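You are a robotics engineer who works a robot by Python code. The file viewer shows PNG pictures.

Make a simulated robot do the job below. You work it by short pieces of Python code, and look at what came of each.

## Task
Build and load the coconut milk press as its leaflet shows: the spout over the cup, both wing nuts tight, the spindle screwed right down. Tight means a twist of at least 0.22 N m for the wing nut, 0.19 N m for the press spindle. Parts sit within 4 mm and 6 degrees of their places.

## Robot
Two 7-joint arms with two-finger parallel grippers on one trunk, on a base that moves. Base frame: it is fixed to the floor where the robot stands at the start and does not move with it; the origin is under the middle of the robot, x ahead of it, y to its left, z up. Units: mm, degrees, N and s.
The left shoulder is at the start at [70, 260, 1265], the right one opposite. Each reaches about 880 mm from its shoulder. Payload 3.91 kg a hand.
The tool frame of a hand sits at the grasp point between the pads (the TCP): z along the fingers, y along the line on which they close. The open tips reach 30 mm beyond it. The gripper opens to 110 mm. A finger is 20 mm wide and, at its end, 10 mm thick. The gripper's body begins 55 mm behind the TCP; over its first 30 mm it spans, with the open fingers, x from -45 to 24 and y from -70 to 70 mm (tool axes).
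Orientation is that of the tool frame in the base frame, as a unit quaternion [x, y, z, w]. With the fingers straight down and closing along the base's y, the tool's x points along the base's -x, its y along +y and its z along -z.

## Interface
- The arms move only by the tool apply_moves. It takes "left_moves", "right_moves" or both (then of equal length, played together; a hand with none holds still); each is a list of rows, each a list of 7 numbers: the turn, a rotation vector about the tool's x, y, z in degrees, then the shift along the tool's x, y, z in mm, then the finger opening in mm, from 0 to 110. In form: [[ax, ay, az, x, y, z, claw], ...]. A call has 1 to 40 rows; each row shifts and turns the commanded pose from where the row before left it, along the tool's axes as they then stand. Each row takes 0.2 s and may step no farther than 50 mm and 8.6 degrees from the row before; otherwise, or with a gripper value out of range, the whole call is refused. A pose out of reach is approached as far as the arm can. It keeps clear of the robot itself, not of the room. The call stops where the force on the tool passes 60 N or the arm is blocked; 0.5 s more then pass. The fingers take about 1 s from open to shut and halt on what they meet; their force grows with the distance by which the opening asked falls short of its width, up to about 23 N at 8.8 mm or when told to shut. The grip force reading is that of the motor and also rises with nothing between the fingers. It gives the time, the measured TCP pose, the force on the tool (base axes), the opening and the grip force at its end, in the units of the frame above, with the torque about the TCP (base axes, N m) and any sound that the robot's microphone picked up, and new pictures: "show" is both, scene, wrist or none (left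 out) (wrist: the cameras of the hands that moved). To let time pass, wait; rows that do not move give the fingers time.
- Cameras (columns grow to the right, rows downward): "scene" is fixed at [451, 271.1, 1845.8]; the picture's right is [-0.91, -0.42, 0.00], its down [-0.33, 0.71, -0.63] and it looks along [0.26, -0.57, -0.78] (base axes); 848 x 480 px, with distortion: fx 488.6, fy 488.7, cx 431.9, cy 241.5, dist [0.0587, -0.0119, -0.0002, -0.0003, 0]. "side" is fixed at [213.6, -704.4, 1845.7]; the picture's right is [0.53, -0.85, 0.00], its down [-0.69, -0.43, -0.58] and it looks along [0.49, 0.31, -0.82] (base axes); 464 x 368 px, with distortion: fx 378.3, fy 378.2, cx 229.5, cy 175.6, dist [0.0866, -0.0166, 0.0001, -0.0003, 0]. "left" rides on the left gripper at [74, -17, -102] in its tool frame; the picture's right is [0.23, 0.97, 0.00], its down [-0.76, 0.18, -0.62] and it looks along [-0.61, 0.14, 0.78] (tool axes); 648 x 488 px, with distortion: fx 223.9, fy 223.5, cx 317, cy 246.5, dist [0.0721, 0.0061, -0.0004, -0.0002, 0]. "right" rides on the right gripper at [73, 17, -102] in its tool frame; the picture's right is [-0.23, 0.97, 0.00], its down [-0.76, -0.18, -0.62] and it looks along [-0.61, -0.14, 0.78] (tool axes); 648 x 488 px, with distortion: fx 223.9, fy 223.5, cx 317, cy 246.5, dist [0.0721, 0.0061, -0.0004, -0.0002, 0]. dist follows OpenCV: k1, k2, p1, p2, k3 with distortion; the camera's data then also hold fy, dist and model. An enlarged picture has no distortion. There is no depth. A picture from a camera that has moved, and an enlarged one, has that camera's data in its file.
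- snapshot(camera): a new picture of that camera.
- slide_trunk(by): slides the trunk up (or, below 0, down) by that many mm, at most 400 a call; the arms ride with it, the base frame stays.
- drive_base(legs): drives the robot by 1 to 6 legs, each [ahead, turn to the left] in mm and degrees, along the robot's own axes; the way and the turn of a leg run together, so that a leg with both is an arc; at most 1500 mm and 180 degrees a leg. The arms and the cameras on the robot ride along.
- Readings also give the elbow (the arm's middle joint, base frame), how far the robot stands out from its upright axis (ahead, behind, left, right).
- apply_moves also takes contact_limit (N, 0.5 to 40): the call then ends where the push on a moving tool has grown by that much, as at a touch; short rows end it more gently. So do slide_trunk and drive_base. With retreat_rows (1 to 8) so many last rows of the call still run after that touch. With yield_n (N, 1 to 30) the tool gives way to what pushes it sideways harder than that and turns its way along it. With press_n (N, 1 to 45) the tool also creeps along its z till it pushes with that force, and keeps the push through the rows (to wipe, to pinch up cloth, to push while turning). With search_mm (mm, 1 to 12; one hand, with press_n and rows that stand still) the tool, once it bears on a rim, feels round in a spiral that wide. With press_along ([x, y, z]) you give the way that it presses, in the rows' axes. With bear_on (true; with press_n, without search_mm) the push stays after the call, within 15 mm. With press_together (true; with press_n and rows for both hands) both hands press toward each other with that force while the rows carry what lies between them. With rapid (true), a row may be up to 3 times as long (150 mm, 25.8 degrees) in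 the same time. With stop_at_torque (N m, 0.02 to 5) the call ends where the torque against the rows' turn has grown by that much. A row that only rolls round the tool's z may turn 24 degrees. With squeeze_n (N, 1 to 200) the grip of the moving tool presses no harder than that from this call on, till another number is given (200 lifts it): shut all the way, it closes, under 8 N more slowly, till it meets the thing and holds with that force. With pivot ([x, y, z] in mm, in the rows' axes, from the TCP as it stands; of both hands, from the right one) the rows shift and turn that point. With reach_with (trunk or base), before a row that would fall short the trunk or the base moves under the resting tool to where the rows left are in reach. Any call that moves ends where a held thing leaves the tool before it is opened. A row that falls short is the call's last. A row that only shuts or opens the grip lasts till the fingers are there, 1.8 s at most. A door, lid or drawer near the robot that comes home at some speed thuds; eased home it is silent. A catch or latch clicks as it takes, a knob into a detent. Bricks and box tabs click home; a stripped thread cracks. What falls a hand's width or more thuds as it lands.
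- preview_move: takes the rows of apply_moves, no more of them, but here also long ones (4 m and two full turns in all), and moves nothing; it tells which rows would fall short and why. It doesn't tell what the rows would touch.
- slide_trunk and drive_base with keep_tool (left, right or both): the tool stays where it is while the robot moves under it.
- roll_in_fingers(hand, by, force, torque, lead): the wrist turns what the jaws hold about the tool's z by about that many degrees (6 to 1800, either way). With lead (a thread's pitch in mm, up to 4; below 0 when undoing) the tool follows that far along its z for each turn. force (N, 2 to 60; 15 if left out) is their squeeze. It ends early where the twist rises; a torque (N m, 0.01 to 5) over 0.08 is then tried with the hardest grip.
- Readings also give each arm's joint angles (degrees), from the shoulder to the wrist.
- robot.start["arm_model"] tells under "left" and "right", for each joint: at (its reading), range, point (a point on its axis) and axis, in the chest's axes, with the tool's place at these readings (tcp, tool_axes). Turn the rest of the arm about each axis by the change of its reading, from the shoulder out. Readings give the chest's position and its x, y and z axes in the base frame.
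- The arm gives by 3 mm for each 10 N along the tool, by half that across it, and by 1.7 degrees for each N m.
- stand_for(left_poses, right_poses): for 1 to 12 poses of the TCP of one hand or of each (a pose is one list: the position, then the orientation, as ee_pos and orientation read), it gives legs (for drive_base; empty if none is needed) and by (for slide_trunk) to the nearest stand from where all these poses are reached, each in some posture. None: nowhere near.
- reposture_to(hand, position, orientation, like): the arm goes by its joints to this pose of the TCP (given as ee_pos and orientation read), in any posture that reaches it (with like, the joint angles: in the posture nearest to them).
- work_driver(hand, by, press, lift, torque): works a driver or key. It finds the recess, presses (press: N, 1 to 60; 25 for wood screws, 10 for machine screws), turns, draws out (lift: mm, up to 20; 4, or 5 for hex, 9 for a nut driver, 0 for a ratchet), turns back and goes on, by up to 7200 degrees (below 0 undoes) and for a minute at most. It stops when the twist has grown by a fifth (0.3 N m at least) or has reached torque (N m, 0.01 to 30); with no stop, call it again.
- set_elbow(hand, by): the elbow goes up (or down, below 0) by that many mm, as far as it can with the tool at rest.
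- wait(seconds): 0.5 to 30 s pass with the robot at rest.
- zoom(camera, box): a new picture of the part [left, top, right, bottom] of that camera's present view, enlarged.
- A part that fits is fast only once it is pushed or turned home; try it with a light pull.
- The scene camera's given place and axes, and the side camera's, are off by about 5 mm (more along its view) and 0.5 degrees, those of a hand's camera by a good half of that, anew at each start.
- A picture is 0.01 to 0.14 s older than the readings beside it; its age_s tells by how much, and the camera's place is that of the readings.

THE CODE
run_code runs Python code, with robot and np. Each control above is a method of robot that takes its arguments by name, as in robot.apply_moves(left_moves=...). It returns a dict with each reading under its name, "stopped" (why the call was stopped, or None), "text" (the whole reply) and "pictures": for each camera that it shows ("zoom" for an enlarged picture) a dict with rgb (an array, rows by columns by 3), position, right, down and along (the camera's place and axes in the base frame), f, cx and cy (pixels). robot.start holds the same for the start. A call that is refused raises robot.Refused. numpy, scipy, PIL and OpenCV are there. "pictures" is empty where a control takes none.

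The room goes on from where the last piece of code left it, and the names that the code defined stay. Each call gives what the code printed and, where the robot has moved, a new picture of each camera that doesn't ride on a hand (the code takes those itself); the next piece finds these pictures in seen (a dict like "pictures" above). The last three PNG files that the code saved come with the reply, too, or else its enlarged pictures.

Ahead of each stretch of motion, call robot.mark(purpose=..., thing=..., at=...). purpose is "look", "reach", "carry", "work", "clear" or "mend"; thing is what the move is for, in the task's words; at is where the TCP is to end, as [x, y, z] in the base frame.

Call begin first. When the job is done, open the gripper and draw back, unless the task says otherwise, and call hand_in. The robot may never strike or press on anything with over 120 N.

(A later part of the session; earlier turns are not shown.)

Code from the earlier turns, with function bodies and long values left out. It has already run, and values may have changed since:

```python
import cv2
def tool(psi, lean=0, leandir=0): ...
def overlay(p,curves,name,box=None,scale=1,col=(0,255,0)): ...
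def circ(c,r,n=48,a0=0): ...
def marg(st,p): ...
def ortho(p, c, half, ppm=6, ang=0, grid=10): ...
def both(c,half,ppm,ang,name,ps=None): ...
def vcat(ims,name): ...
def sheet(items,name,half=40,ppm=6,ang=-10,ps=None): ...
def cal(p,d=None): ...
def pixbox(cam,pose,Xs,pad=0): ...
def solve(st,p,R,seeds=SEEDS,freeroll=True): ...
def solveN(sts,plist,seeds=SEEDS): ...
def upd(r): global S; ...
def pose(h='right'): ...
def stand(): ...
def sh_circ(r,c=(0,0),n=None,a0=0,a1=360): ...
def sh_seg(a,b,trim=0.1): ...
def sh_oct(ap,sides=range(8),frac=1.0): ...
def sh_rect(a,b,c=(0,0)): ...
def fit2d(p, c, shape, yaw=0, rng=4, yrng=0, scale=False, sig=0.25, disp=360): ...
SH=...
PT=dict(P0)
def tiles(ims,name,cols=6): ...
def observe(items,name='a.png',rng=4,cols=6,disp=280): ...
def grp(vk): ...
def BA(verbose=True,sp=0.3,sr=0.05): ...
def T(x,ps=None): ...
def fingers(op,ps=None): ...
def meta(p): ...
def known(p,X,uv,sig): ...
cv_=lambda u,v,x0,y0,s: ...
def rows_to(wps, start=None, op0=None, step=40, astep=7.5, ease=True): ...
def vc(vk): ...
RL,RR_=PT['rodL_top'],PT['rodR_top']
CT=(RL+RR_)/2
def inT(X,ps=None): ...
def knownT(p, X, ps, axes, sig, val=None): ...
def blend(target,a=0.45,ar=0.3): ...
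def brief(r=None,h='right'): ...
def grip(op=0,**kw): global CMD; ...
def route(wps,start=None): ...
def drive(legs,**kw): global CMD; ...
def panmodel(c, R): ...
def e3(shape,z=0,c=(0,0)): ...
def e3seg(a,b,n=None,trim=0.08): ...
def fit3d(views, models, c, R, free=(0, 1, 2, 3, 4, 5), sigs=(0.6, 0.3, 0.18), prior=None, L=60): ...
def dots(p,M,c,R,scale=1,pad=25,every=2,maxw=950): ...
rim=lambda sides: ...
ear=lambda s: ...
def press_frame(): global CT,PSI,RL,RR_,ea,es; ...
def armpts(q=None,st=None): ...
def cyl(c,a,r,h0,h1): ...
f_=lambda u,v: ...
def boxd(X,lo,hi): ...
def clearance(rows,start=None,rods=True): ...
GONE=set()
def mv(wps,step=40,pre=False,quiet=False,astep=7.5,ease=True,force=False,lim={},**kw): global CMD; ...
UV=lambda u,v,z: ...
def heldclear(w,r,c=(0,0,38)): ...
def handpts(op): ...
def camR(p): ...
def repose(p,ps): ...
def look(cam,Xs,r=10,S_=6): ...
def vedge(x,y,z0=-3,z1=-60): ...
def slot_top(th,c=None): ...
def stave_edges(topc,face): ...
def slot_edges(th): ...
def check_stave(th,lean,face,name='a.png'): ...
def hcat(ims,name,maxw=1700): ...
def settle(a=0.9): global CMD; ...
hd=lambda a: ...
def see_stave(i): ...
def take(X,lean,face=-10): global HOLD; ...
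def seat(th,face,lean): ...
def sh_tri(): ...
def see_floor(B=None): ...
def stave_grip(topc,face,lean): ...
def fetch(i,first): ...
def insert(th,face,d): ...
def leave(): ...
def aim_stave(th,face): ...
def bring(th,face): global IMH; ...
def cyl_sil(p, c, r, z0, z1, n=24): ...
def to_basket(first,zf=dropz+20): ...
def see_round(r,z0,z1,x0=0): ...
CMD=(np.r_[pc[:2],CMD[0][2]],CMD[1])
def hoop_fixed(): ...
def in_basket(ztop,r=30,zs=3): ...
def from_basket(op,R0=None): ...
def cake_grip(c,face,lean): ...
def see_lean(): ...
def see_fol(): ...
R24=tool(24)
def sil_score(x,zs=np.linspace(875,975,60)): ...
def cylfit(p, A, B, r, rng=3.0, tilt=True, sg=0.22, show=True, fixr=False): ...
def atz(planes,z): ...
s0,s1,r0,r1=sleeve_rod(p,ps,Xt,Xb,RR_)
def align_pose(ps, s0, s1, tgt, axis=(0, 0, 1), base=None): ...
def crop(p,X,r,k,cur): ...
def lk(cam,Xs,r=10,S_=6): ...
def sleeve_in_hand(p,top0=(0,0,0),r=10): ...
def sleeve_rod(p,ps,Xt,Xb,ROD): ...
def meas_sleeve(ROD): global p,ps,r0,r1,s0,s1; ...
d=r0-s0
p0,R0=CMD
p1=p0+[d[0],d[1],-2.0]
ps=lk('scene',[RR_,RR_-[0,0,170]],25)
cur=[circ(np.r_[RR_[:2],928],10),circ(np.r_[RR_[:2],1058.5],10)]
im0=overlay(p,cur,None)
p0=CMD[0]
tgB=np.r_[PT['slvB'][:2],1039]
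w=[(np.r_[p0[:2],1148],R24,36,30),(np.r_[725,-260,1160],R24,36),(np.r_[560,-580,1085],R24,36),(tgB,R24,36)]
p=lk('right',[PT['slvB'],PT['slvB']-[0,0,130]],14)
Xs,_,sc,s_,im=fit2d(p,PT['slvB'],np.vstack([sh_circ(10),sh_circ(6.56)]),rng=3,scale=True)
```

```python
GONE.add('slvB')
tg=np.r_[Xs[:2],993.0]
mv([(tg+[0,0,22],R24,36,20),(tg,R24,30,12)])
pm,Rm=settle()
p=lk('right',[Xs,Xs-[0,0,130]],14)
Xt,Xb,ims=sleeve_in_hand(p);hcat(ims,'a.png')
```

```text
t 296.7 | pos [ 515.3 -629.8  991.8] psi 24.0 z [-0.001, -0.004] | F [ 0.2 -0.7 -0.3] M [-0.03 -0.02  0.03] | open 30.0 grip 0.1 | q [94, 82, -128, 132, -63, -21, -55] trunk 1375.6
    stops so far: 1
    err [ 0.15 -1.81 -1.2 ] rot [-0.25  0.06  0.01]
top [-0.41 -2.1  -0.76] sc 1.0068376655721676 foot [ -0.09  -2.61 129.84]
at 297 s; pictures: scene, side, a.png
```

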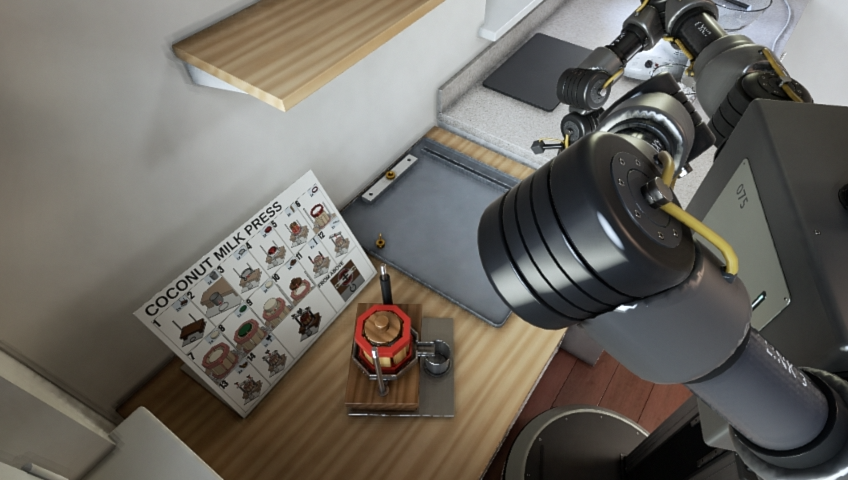

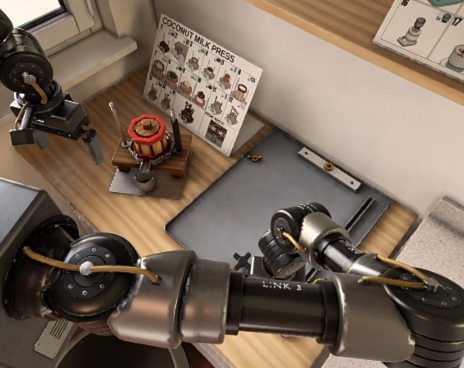

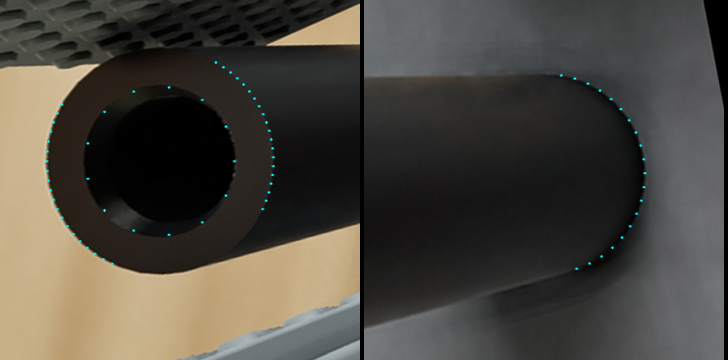

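```python
tg=CMD[0]+CMD[1]@[-0.2,-2.2,-0.8]
mv([(tg,R24,25)],quiet=True)
grip(0,squeeze_n=18)
settle()
p=lk('right',[T([0,0,0]),T([0,0,130])],14)
Xt,Xb,ims=sleeve_in_hand(p)
st=stand();print(st)
sts=[(st[0],st[1],h,z) for h in (22,24.5,27) for z in (1376,)]
pl=[(np.r_[RL[:2],1246],R24),(np.r_[RL[:2],1058],R24),(np.r_[RL[:2],1110],R24),(np.r_[RR_[:2],1110],R24),(np.r_[CT[:2],1200],R24),(np.r_[CT[:2],1150],tool(24,30,24)),(np.array([968,-586,911.]),tool(-11,30,-11)),(np.array([894.6,-371.9,893]),tool(24)),(np.array([522.4,-589,893]),tool(24)),(np.array([553,-527,950.]),tool(24))]
print(solveN(sts,pl).round(1))
```

```text
t 298.6 | pos [ 515.3 -627.1  992.7] psi 23.8 z [0.004, 0.009] | F [-0.1  0.1 -0.1] M [-0.01  0.04  0.  ] | open 19.0 grip 17.5 | q [94, 82, -128, 132, -63, -21, -56] trunk 1375.6
    right_mean force: [0.02, 0.06, 0.02] / stops so far: 1
top [-0.05  0.29 -0.09] sc 1.000769227344131 foot [ -0.77   0.3  130.51]
(141.1, -248.4, 13.9, 1375.6)
[[11.1 12.5 13.  15.4 15.5 17.4 39.3  7.4 21.6 13.7]
 [15.6 15.4 15.6 15.3 15.5 17.  43.7 20.7 20.9 12.6]
 [15.6 15.8 15.9 15.1 15.3 16.4 47.4 23.5 20.3 11.6]]
at 299 s; pictures: scene, side, 1054_zoom.png, 1055_zoom.png, 1056_zoom.png
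```

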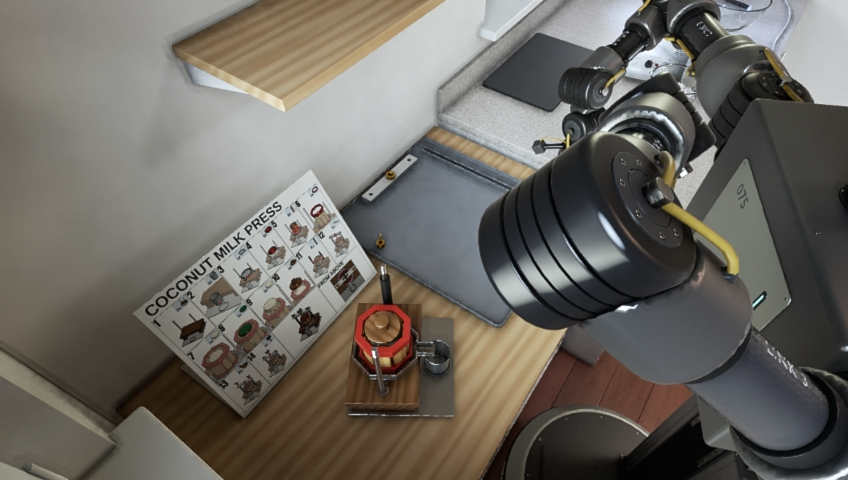

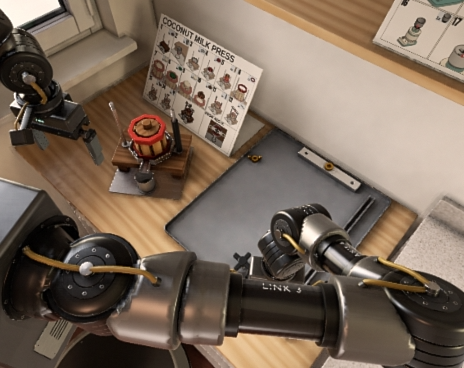

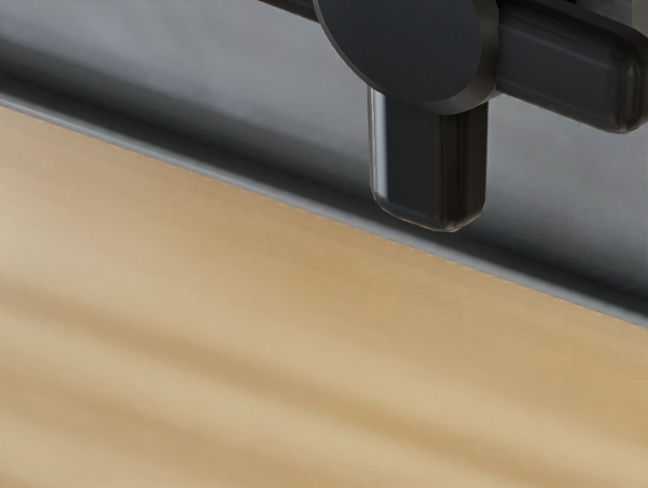

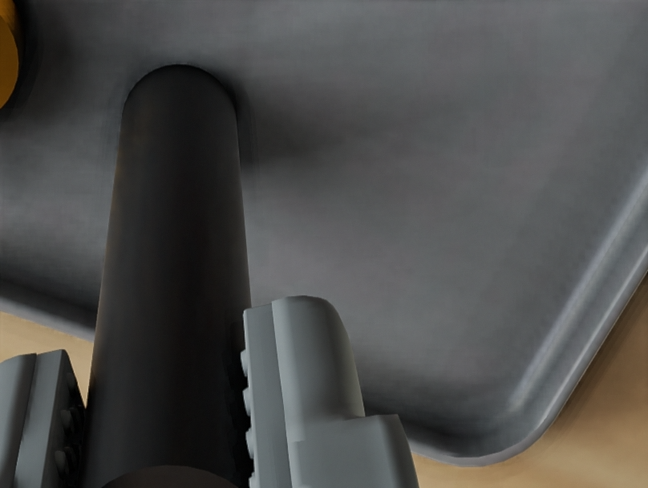

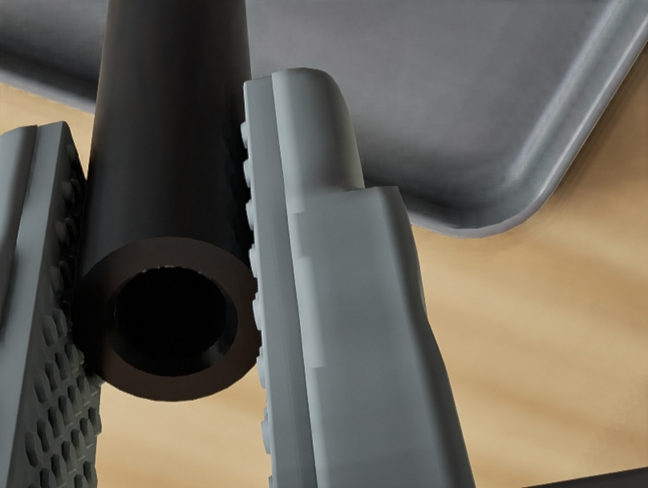

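```python
robot.mark(purpose='carry',thing='sleeve',at=[float(RL[0]),float(RL[1]),1058.0])
p0=CMD[0]
w=[(p0+[2,-1,25],R24,0,15),(p0+[45,5,120],tool(20),0),(np.r_[665,-400,1250],tool(13),0)]
mv(w,step=42)
drive([[0,11]])
tg=np.r_[RL[:2],1244]
w=[(np.r_[696,-120,1256],R24,0),(tg,R24,0)]
mv(w,pre=True)
```

```text
t 301.8 | pos [ 663.5 -400.  1248.5] psi 13.3 z [-0.001, -0.006] | F [ 0.2  1.3 -1.5] M [ 0.02  0.01 -0.02] | open 19.0 grip 17.5 | q [128, 37, -120, 117, -72, 24, -13] trunk 1378.0
    stops so far: 1
    err [-1.5  0.  -1.5] rot [-0.35  0.07  0.33]
t 303.4 | pos [ 682.7 -297.  1249.5] psi 24.1 z [0.0, -0.002] | F [ 0.1 -0.2 -1.1] M [-0.02  0.04  0.04] | open 19.0 grip 17.1 | q [128, 37, -120, 117, -72, 24, -13] trunk 1377.1
    stops so far: 1
base [143.0, -245.1, 25.1] [ 183.77 -216.22    0.  ]
9 rows
at 303 s; pictures: scene, side
```

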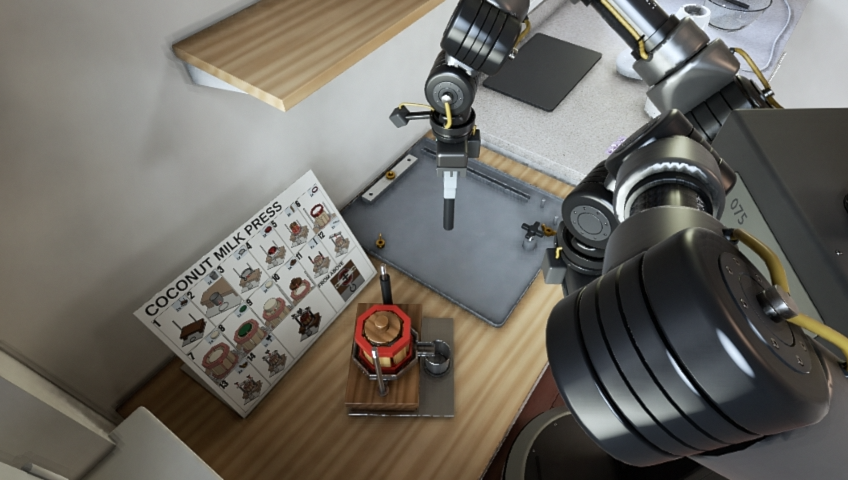

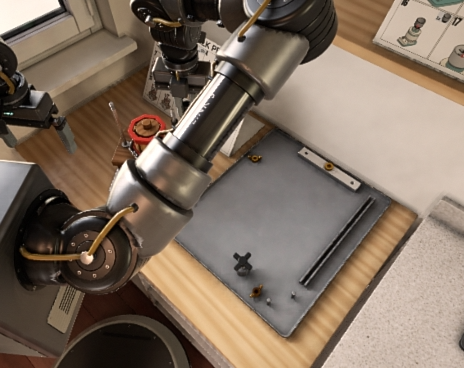

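```python
settle()
p=lk('right',[T([0,0,0]),T([0,0,130])],14);ps=lk('scene',[T([0,0,20]),T([0,0,135])],20)
Xt,Xb,ims=sleeve_in_hand(p);d=Xt-Xb
a=cylfit(p,Xb+d*0.02,Xb+d*0.55,10);b=cylfit(ps,Xb+d*0.04,Xb+d*0.66,10)
s0,s1=atz([a[0],b[0]],Xb[2]),atz([a[0],b[0]],Xt[2]);print(inT(s0,p['tool']),inT(s1,p['tool']))
s0=(s0+Xb)/2;s1=(s1+Xt)/2
pn,Rn=align_pose(p['tool'],s0,s1,RL+[-0.2,0.5,9]);print(pn,Rn[:,2])
w=[(np.r_[696,-120,1256],Rn,0),(pn+[0,-15,6],Rn,0),(pn,Rn,0,8)]
mv(w,step=40,ease=False)
settle();meas_sleeve(RL)
```

```text
top [ 0.35  0.44 -0.61] sc 1.005522405605987 foot [ -0.76   0.02 129.99]
[ -0.4    0.   129.99] [ 0.72  0.43 -0.61]
[ 691.41  -19.93 1240.44] [ 0.01  0.   -1.  ]
t 306.2 | pos [ 690.4  -22.3 1240.7] psi 24.1 z [0.008, -0.0] | F [-1.5  0.2 -0.6] M [ 0.   -0.02  0.03] | open 19.0 grip 17.5 | q [117, -5, -120, 67, -71, 37, -18] trunk 1377.1
    stops so far: 1
    err [-1.01 -2.37  0.26] rot [-0.05  0.04 -0.01]
top [-0.04  0.36 -0.03] sc 1.0002320532448137 foot [ -0.94   0.   130.57]
[array([-0.1 , -0.08, -0.01]), array([ 0.91,  0.96, -0.07]), array([0.05, 0.24, 0.03]), array([-0.04, -0.  ,  0.05])]
sleeve foot [ 692.04  -23.25 1110.25] top [ 691.87  -23.31 1240.84] in tool [  0.05   0.16 130.58] [ 1.02  0.55 -0.02]
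rod top [ 692.4   -20.81 1101.45] 100 lower [ 692.19  -20.61 1001.45] -> shift [ 0.37  2.43 -8.8 ]
at 306 s; pictures: scene, side, a.png, b.png
```

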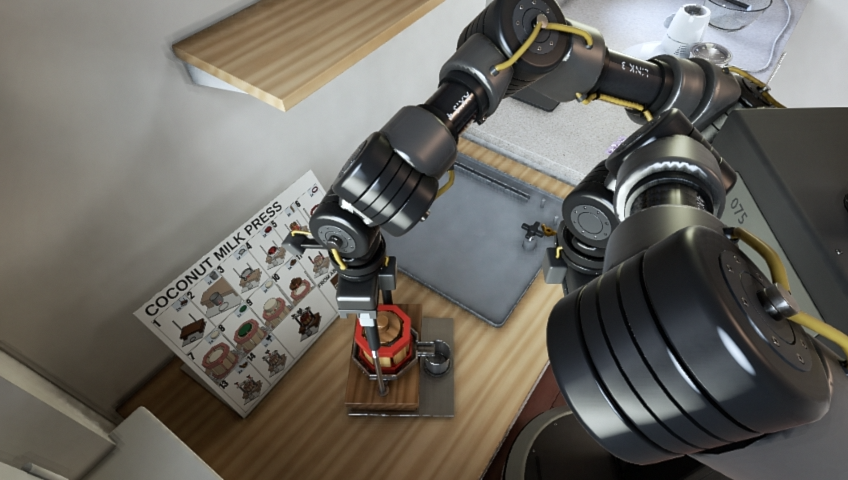

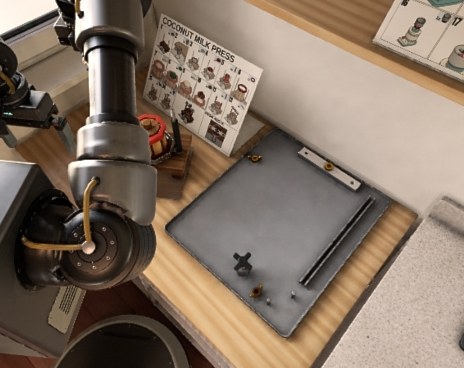

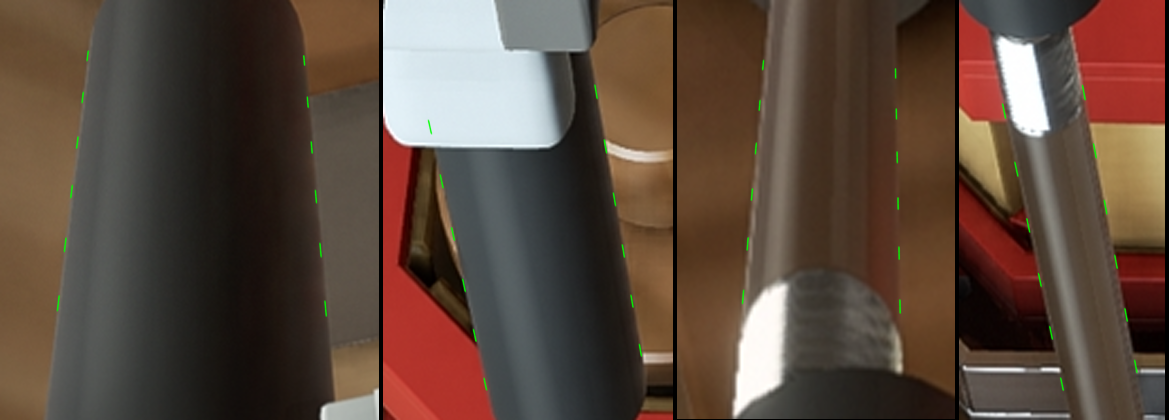

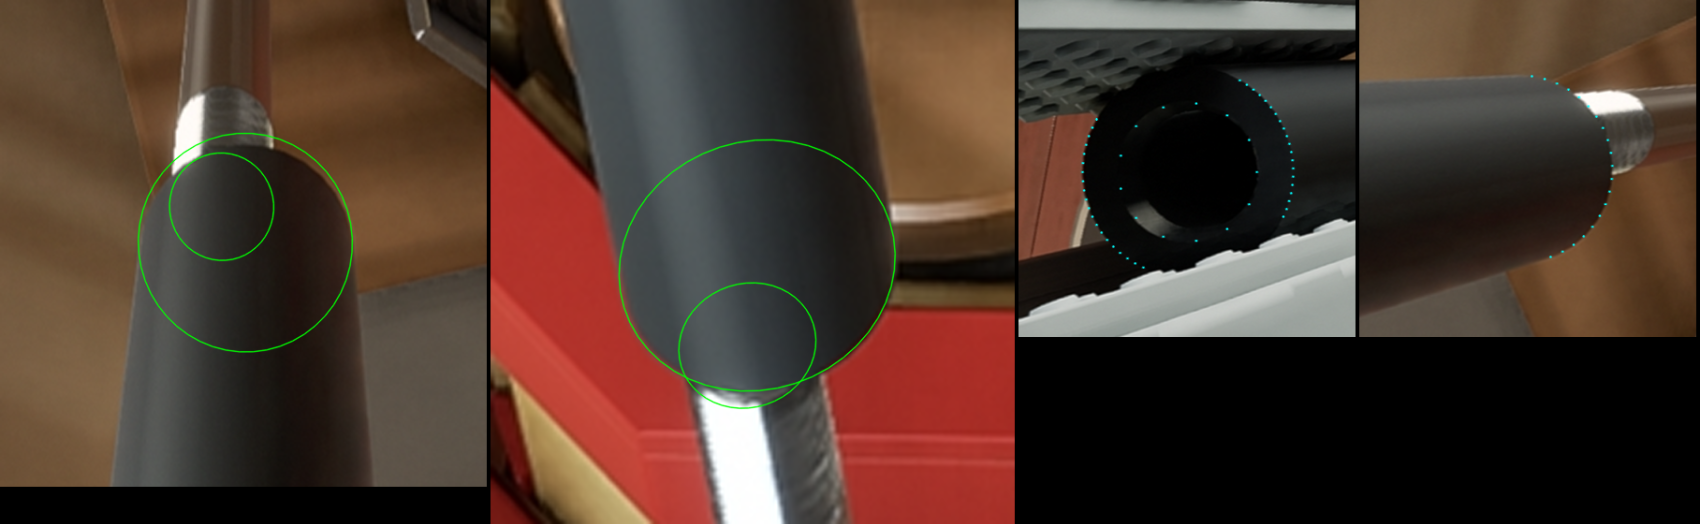

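```python
d=r0-s0;p0,R0=CMD
mv([(p0+[d[0],d[1],-5.5],R0,0)],step=4,ease=False)
settle();meas_sleeve(RL)
```

```text
t 307.1 | pos [ 691.1  -19.  1234.4] psi 24.1 z [0.008, -0.0] | F [ 0.2 -0.1  0.2] M [-0.01 -0.01  0.  ] | open 19.0 grip 17.2 | q [116, -6, -120, 66, -70, 36, -18] trunk 1377.2
    stops so far: 1
    err [-0.    1.57 -0.89] rot [-0.05  0.05 -0.05]
top [-0.04  0.36 -0.03] sc 1.0003027724215188 foot [ -0.96   0.05 130.56]
[array([-0.13, -0.1 , -0.01]), array([-0.24, -0.14, -0.06]), array([-0.29, -0.15,  0.05]), array([-0.04,  0.01,  0.06])]
sleeve foot [ 691.51  -20.36 1103.8 ] top [ 691.65  -20.42 1234.39] in tool [ -1.27  -0.16 130.56] [-0.15  0.25 -0.03]
rod top [ 692.13  -20.45 1101.45] 100 lower [ 691.94  -20.31 1001.45] -> shift [ 0.62 -0.09 -2.35]
at 307 s; pictures: scene, side, a.png, b.png
```

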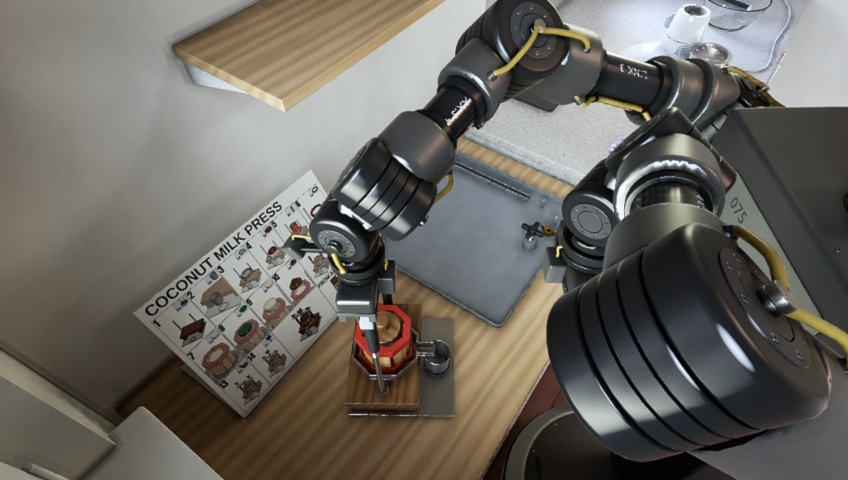

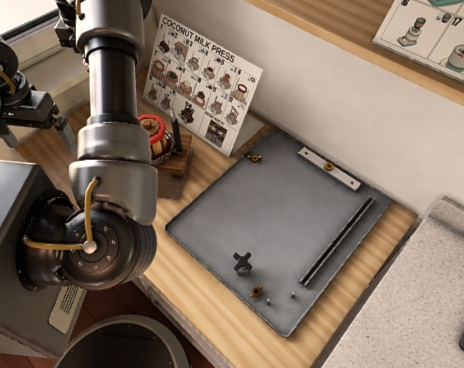

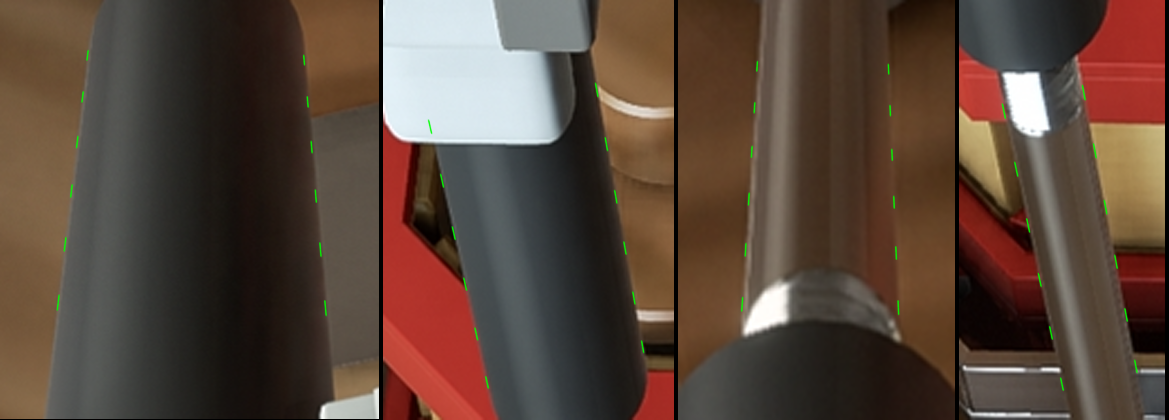

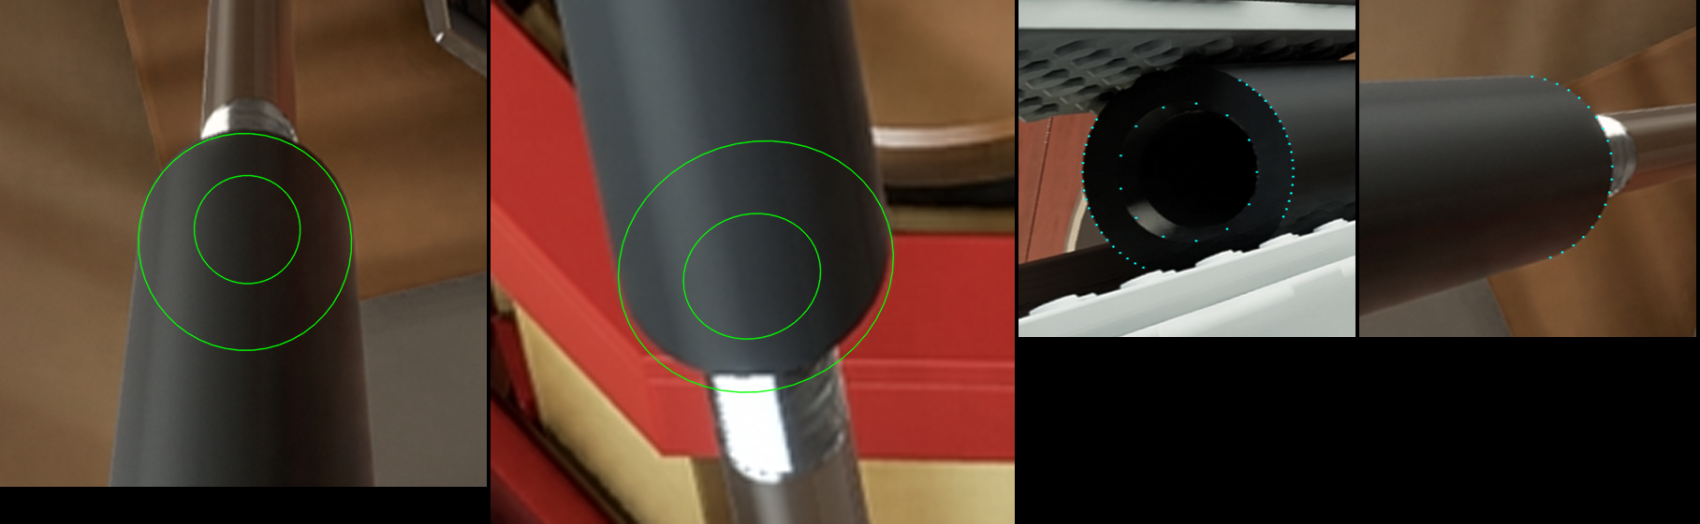

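```python
d=r0-s0;p0,R0=CMD;p1=p0+[d[0],d[1],-2.0]
w=[(p1,R0,0),(p1+[0,0,-14],R0,0,5),(np.r_[p1[:2]+[-0.2,0.2],1070],R0,0,15),(np.r_[p1[:2]+[-0.2,0.2],1053],R0,0,4)]
mv(w,ease=False,lim={'rods':-20},contact_limit=5)
p=lk('right',[T([0,0,-30]),T([0,0,130])],18);ps=lk('scene',[RL,RL-[0,0,170]],25)
cur=[circ(np.r_[RL[:2],928],10),circ(np.r_[RL[:2],1058.5],10)]
hcat([overlay(p,cur,None),overlay(ps,cur,None)[:,:500]],'a.png')
```

```text
near {'rods': (2, 19)}
t 315.0 | pos [ 690.8  -19.5 1063.8] psi 24.2 z [0.008, -0.0] | F [ 0.  -2.9 -1.2] M [ 0.    0.02 -0.02] | open 19.0 grip 17.0 | q [99, -7, -125, 65, -60, 22, -14] trunk 1379.0
    stops so far: 1 / stopped in row 18 (right hand): TOUCH
    err [-1.25  0.49 10.8 ] rot [-0.06  0.01  0.07]
at 315 s; pictures: scene, side, a.png
```

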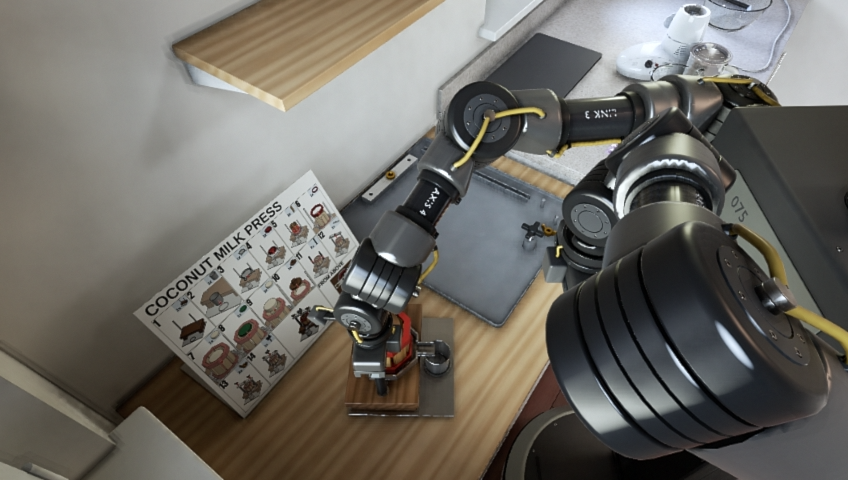

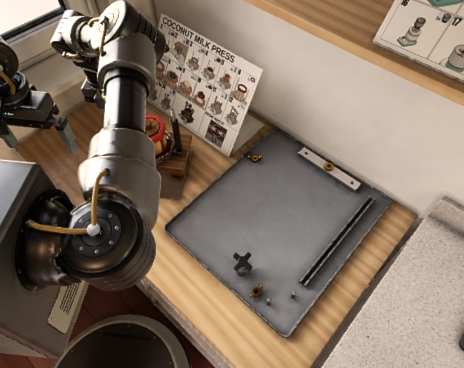

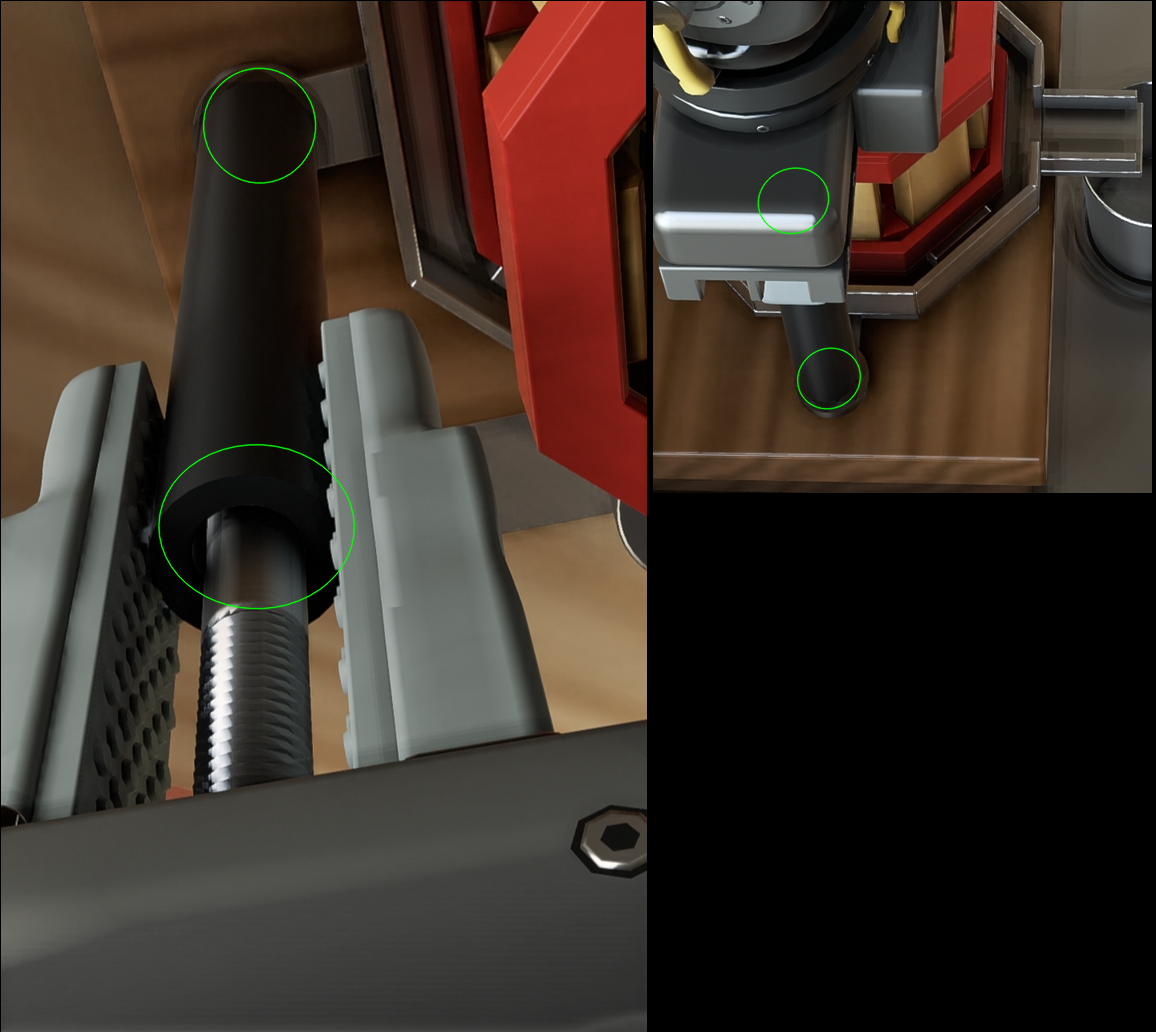

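```python
p0,R0=CMD
mv([(np.r_[p0[:2]+[0,-0.6],1056.5],R0,0)],step=3,ease=False,lim={'rods':-20},contact_limit=6)
robot.mark(purpose='clear',thing='sleeve',at=[float(RL[0]),float(RL[1]),1150.0])
grip(36)
p=lk('right',[T([0,0,-30]),T([0,0,130])],18);ps=lk('scene',[RL,RL-[0,0,170]],25)
hcat([overlay(p,cur,None),overlay(ps,cur,None)[:,:500]],'a.png')
```

```text
near {'rods': (5, 3)}
t 316.0 | pos [ 692.1  -20.2 1058.5] psi 24.2 z [0.006, -0.001] | F [-0.6 -1.1  4. ] M [-0.03 -0.02  0.  ] | open 19.0 grip 17.2 | q [98, -7, -125, 64, -60, 22, -15] trunk 1380.0
    stops so far: 1
    err [0.61 0.17 2.  ] rot [-0.06  0.12  0.05]
t 317.4 | pos [ 692.6  -20.1 1058.3] psi 24.2 z [0.008, -0.0] | F [-0.6  0.6  0.1] M [-0.01  0.02 -0.01] | open 36.1 grip 0.0 | q [98, -7, -125, 64, -60, 22, -15] trunk 1379.1
    right_mean force: [-0.39, 0.02, -0.01] / stops so far: 1
at 317 s; pictures: scene, side, a.png
```

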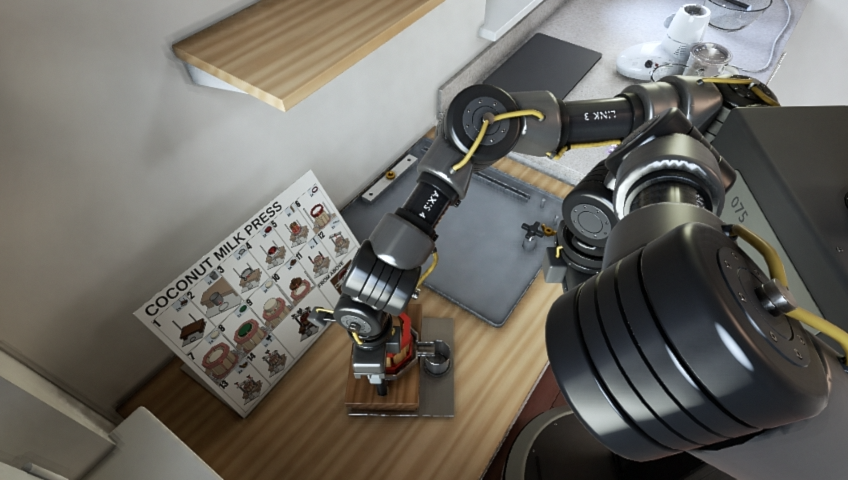

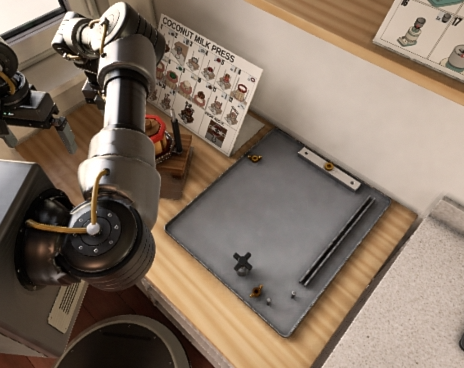

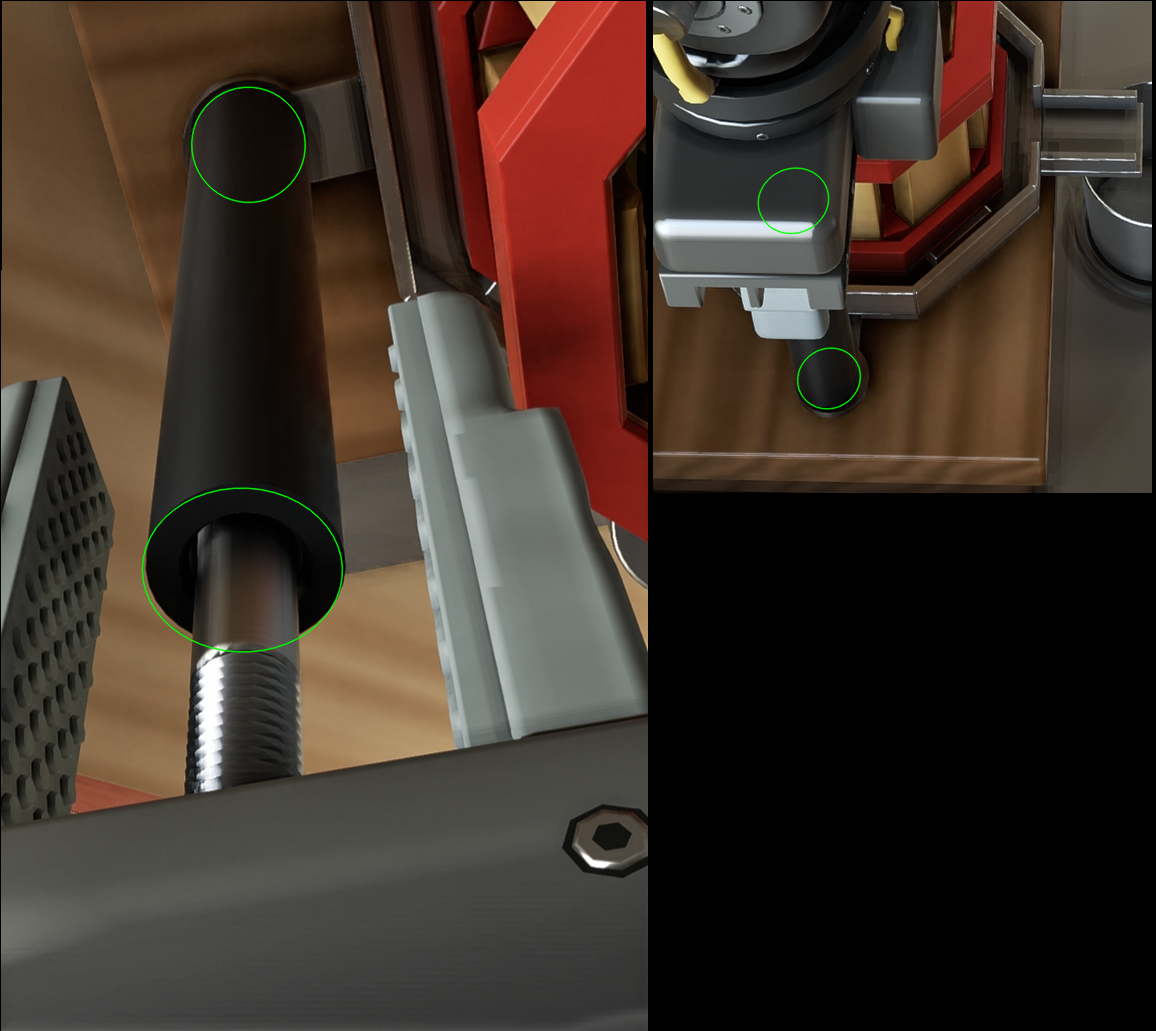

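```python
print([k for k in PT.keys()], [k for k in SH.keys()])
NUT=np.array([979.89,-587.76,889.0]);RB=tool(-11,30,-11)
gB=NUT+hd(-11)*(-10.0)+[0,0,23.0]
hov=gB+hd(-11)*(-14)+[0,0,34]
p0=CMD[0]
w=[(np.r_[p0[:2],1146],R24,36,30),(np.r_[700,-110,1160],tool(20,3,0),42),(np.r_[740,-330,1135],tool(8,14,-11),42),(np.r_[860,-540,1020],RB,42),(hov,RB,42)]
mv(w,pre=True,step=45,lim={'rods':-20})
mv(w+[(gB,RB,42)],pre=True,step=45,lim={'rods':-20})
```

```text
['rodL_top', 'rodR_top', 'bar_hL', 'bar_hR', 'bar_nut', 'earL', 'earR', 'green', 'cakeA', 'cakeB', 'nutA', 'nutB', 'slvA', 'slvB', 'knob', 'cup', 'spin', 'floor', 'hoop', 'ring', 'plate_c1', 'plate_c2', 'top_c1', 'top_c2', 'top_c3', 'top_c4', 'bar_c1', 'bar_c2', 'bar_c3', 'bar_c4', 'st1', 'st8', 'pan', 'eL8', 'eR8', 'panP', 'flP'] ['floor', 'hoop', 'cup', 'knob', 'slvA', 'slvB', 'nutA', 'nutB', 'green', 'ring', 'earL', 'earR', 'bar_nut', 'bar_hL', 'bar_hR', 'rodL_top', 'rodR_top', 'pan', 'eL8', 'eR8', 'panP', 'flP']
   near {'wall': (34, 21), 'rods': (14, 4)}
21 rows
   near {'wall': (20, 21), 'rods': (14, 4)}
21 rows
at 317 s; pictures: scene, side
```

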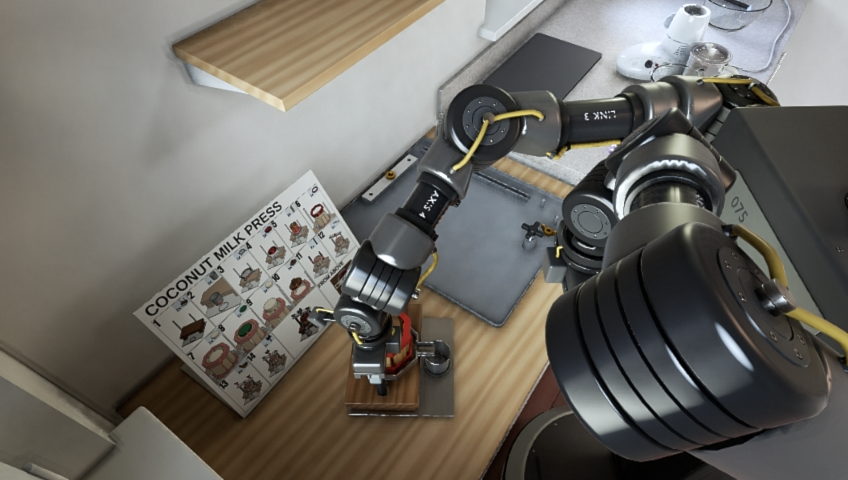

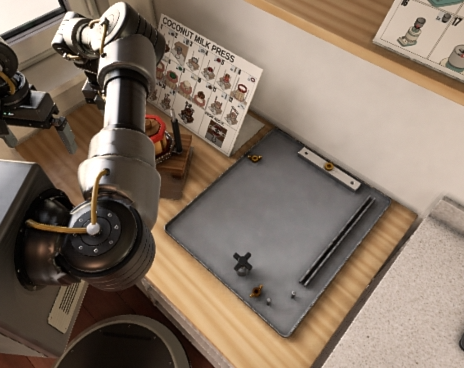

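```python
robot.mark(purpose='reach',thing='crossbar',at=[float(x) for x in gB])
w[0]=(np.r_[p0[:2],1156],R24,36,30);w[1]=(np.r_[700,-110,1168],tool(20,3,0),42)
mv(w,step=45,lim={'rods':-20})
pm,Rm=settle()
hL=np.array([996.1,-504.31,880.7]);hR=np.array([963.54,-671.09,880.7])
p=lk('right',[NUT,hL,hR],25)
res=[]
for c,shp in ((NUT,np.vstack([sh_circ(13),sh_circ(7.5)])),(hL,sh_circ(5.8)),(hR,sh_circ(5.8))):
    X,_,sc,s_,im=fit2d(p,c,shp,rng=3,scale=True);print(X-c,sc);res.append((X,im))
hcat([r[1] for r in res],'a.png');hcat([p['rgb']],'b.png')
```

```text
near {'wall': (34, 23), 'rods': (20, 3)}
t 322.5 | pos [ 956.  -584.9  944.6] psi -11.1 z [0.492, -0.096] | F [0.  0.3 0.1] M [ 0.05 -0.02 -0.02] | open 41.8 grip 0.0 | q [79, 54, -122, 59, -30, -9, -42] trunk 1379.8
    stops so far: 1
    err [-0.33 -1.72 -1.4 ] rot [-0.01 -0.05 -0.06]
[-0.19 -0.45  0.  ] 1.0027743089531447
[ 0.03 -0.07  0.  ] 1.006227735069656
[-0.19 -0.88  0.  ] 0.9972801130490799
at 323 s; pictures: scene, side, a.png, b.png
```

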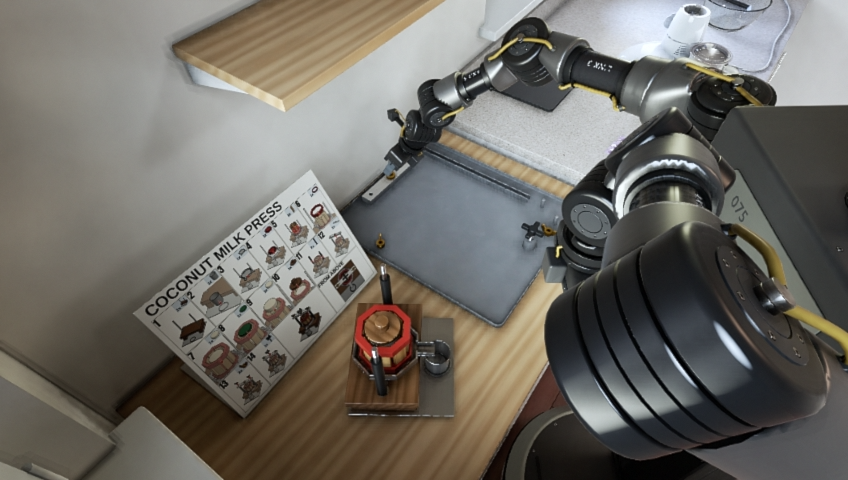

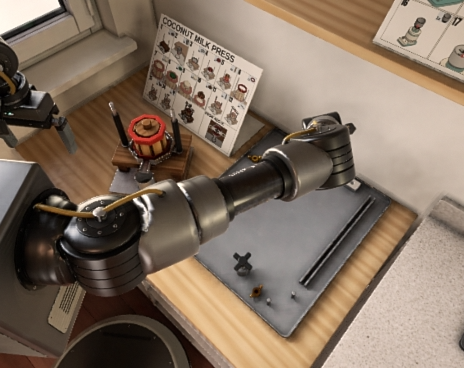

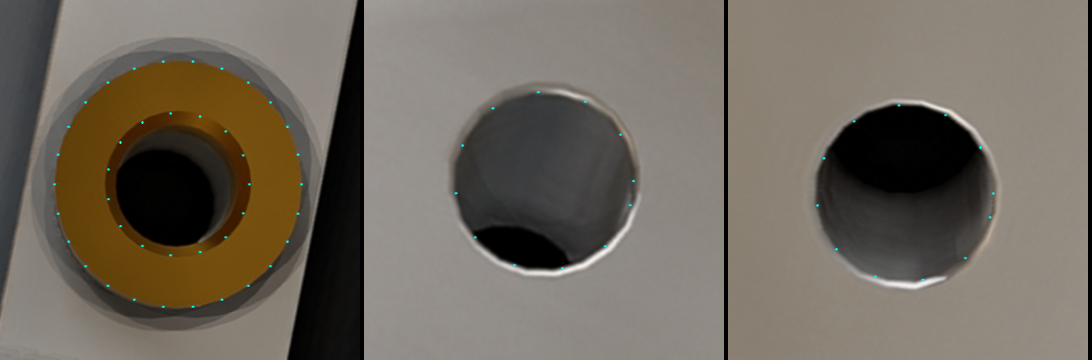

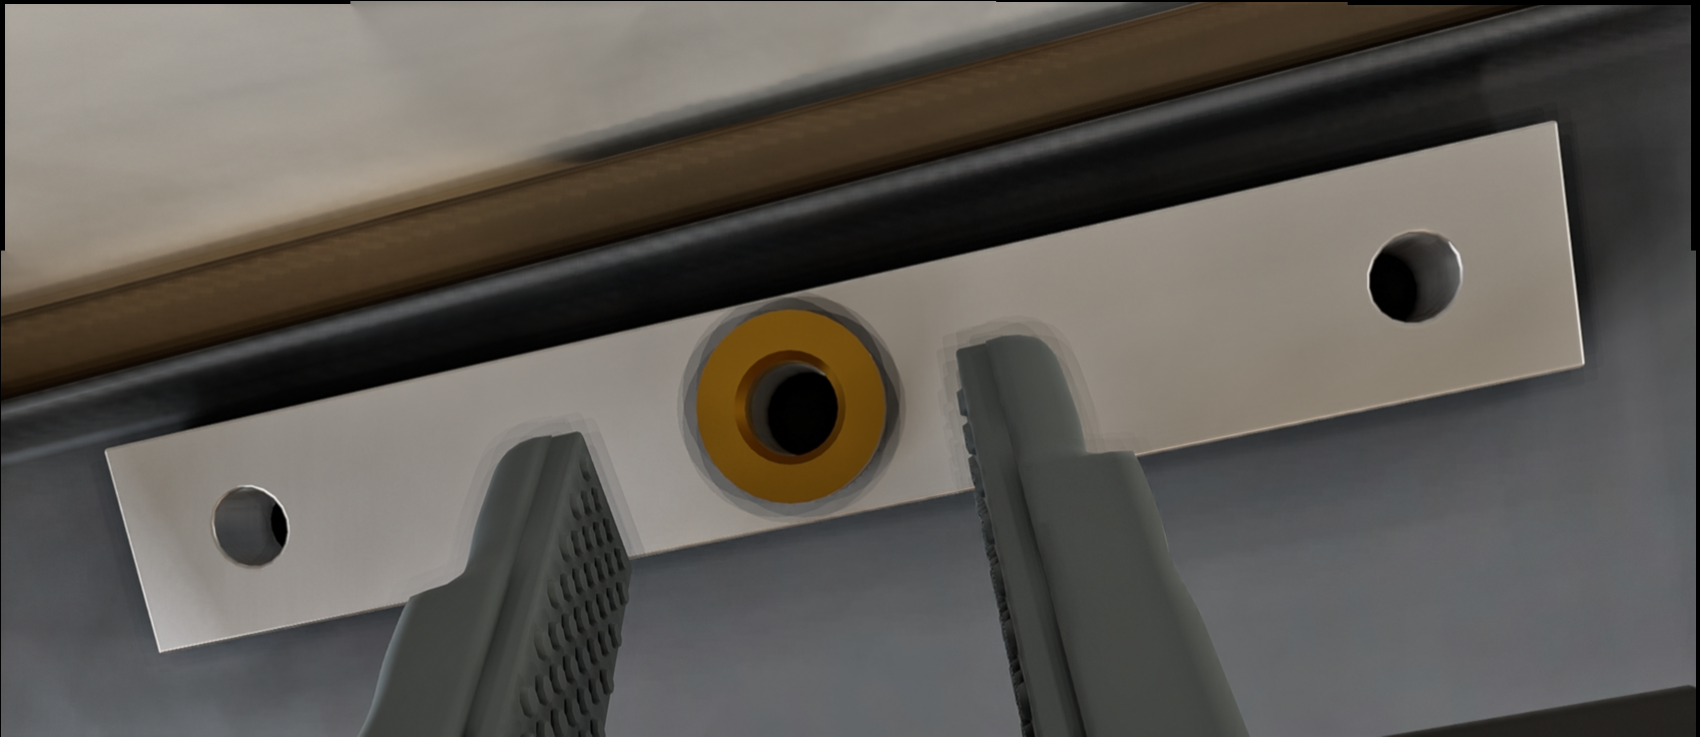

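```python
NUT=res[0][0];gB=NUT+hd(-11)*(-9.5)+[0,0,23.0]
mv([(gB+[0,0,12],RB,38,14),(gB+[0,0,-3],RB,36,3)],ease=False,contact_limit=3)
pm,Rm=settle()
p=lk('right',[NUT,NUT+hd(79)*30,NUT-hd(79)*30],25)
X,_,sc,s_,im=fit2d(p,NUT,np.vstack([sh_circ(13,a0=-70,a1=50),sh_circ(13,a0=130,a1=220),sh_circ(7.5)]),rng=3,scale=True);print(X-NUT,sc,'TCP-nut',(p['tool'][0]-X)@hd(-11),(p['tool'][0]-X)@hd(79),(p['tool'][0]-X)[2])
ps=lk('scene',[NUT],40);pd=lk('side',[NUT],40)
hcat([im,p['rgb']],'a.png');hcat([cv2.resize(crop(ps,NUT,110,2.5,[]),None,fx=1,fy=1),crop(pd,NUT,110,2.5,[])],'b.png')
```

```text
near {'wall': (19, 2)}
t 325.3 | pos [ 970.1 -583.6  913.5] psi -11.1 z [0.489, -0.098] | F [ 0.3 -0.5  0.3] M [-0.03 -0.02  0.  ] | open 35.4 grip 0.0 | q [73, 49, -121, 48, -27, -3, -42] trunk 1379.8
    stops so far: 1 / stopped in row 7 (right hand): TOUCH
    err [-0.27  2.8   4.5 ] rot [-0.08  0.09 -0.19]
[ 0.51 -0.25  0.  ] 1.0009567372380512 TCP-nut -10.337799406335774 2.049823391077601 24.251715700238037
at 325 s; pictures: scene, side, a.png, b.png
```

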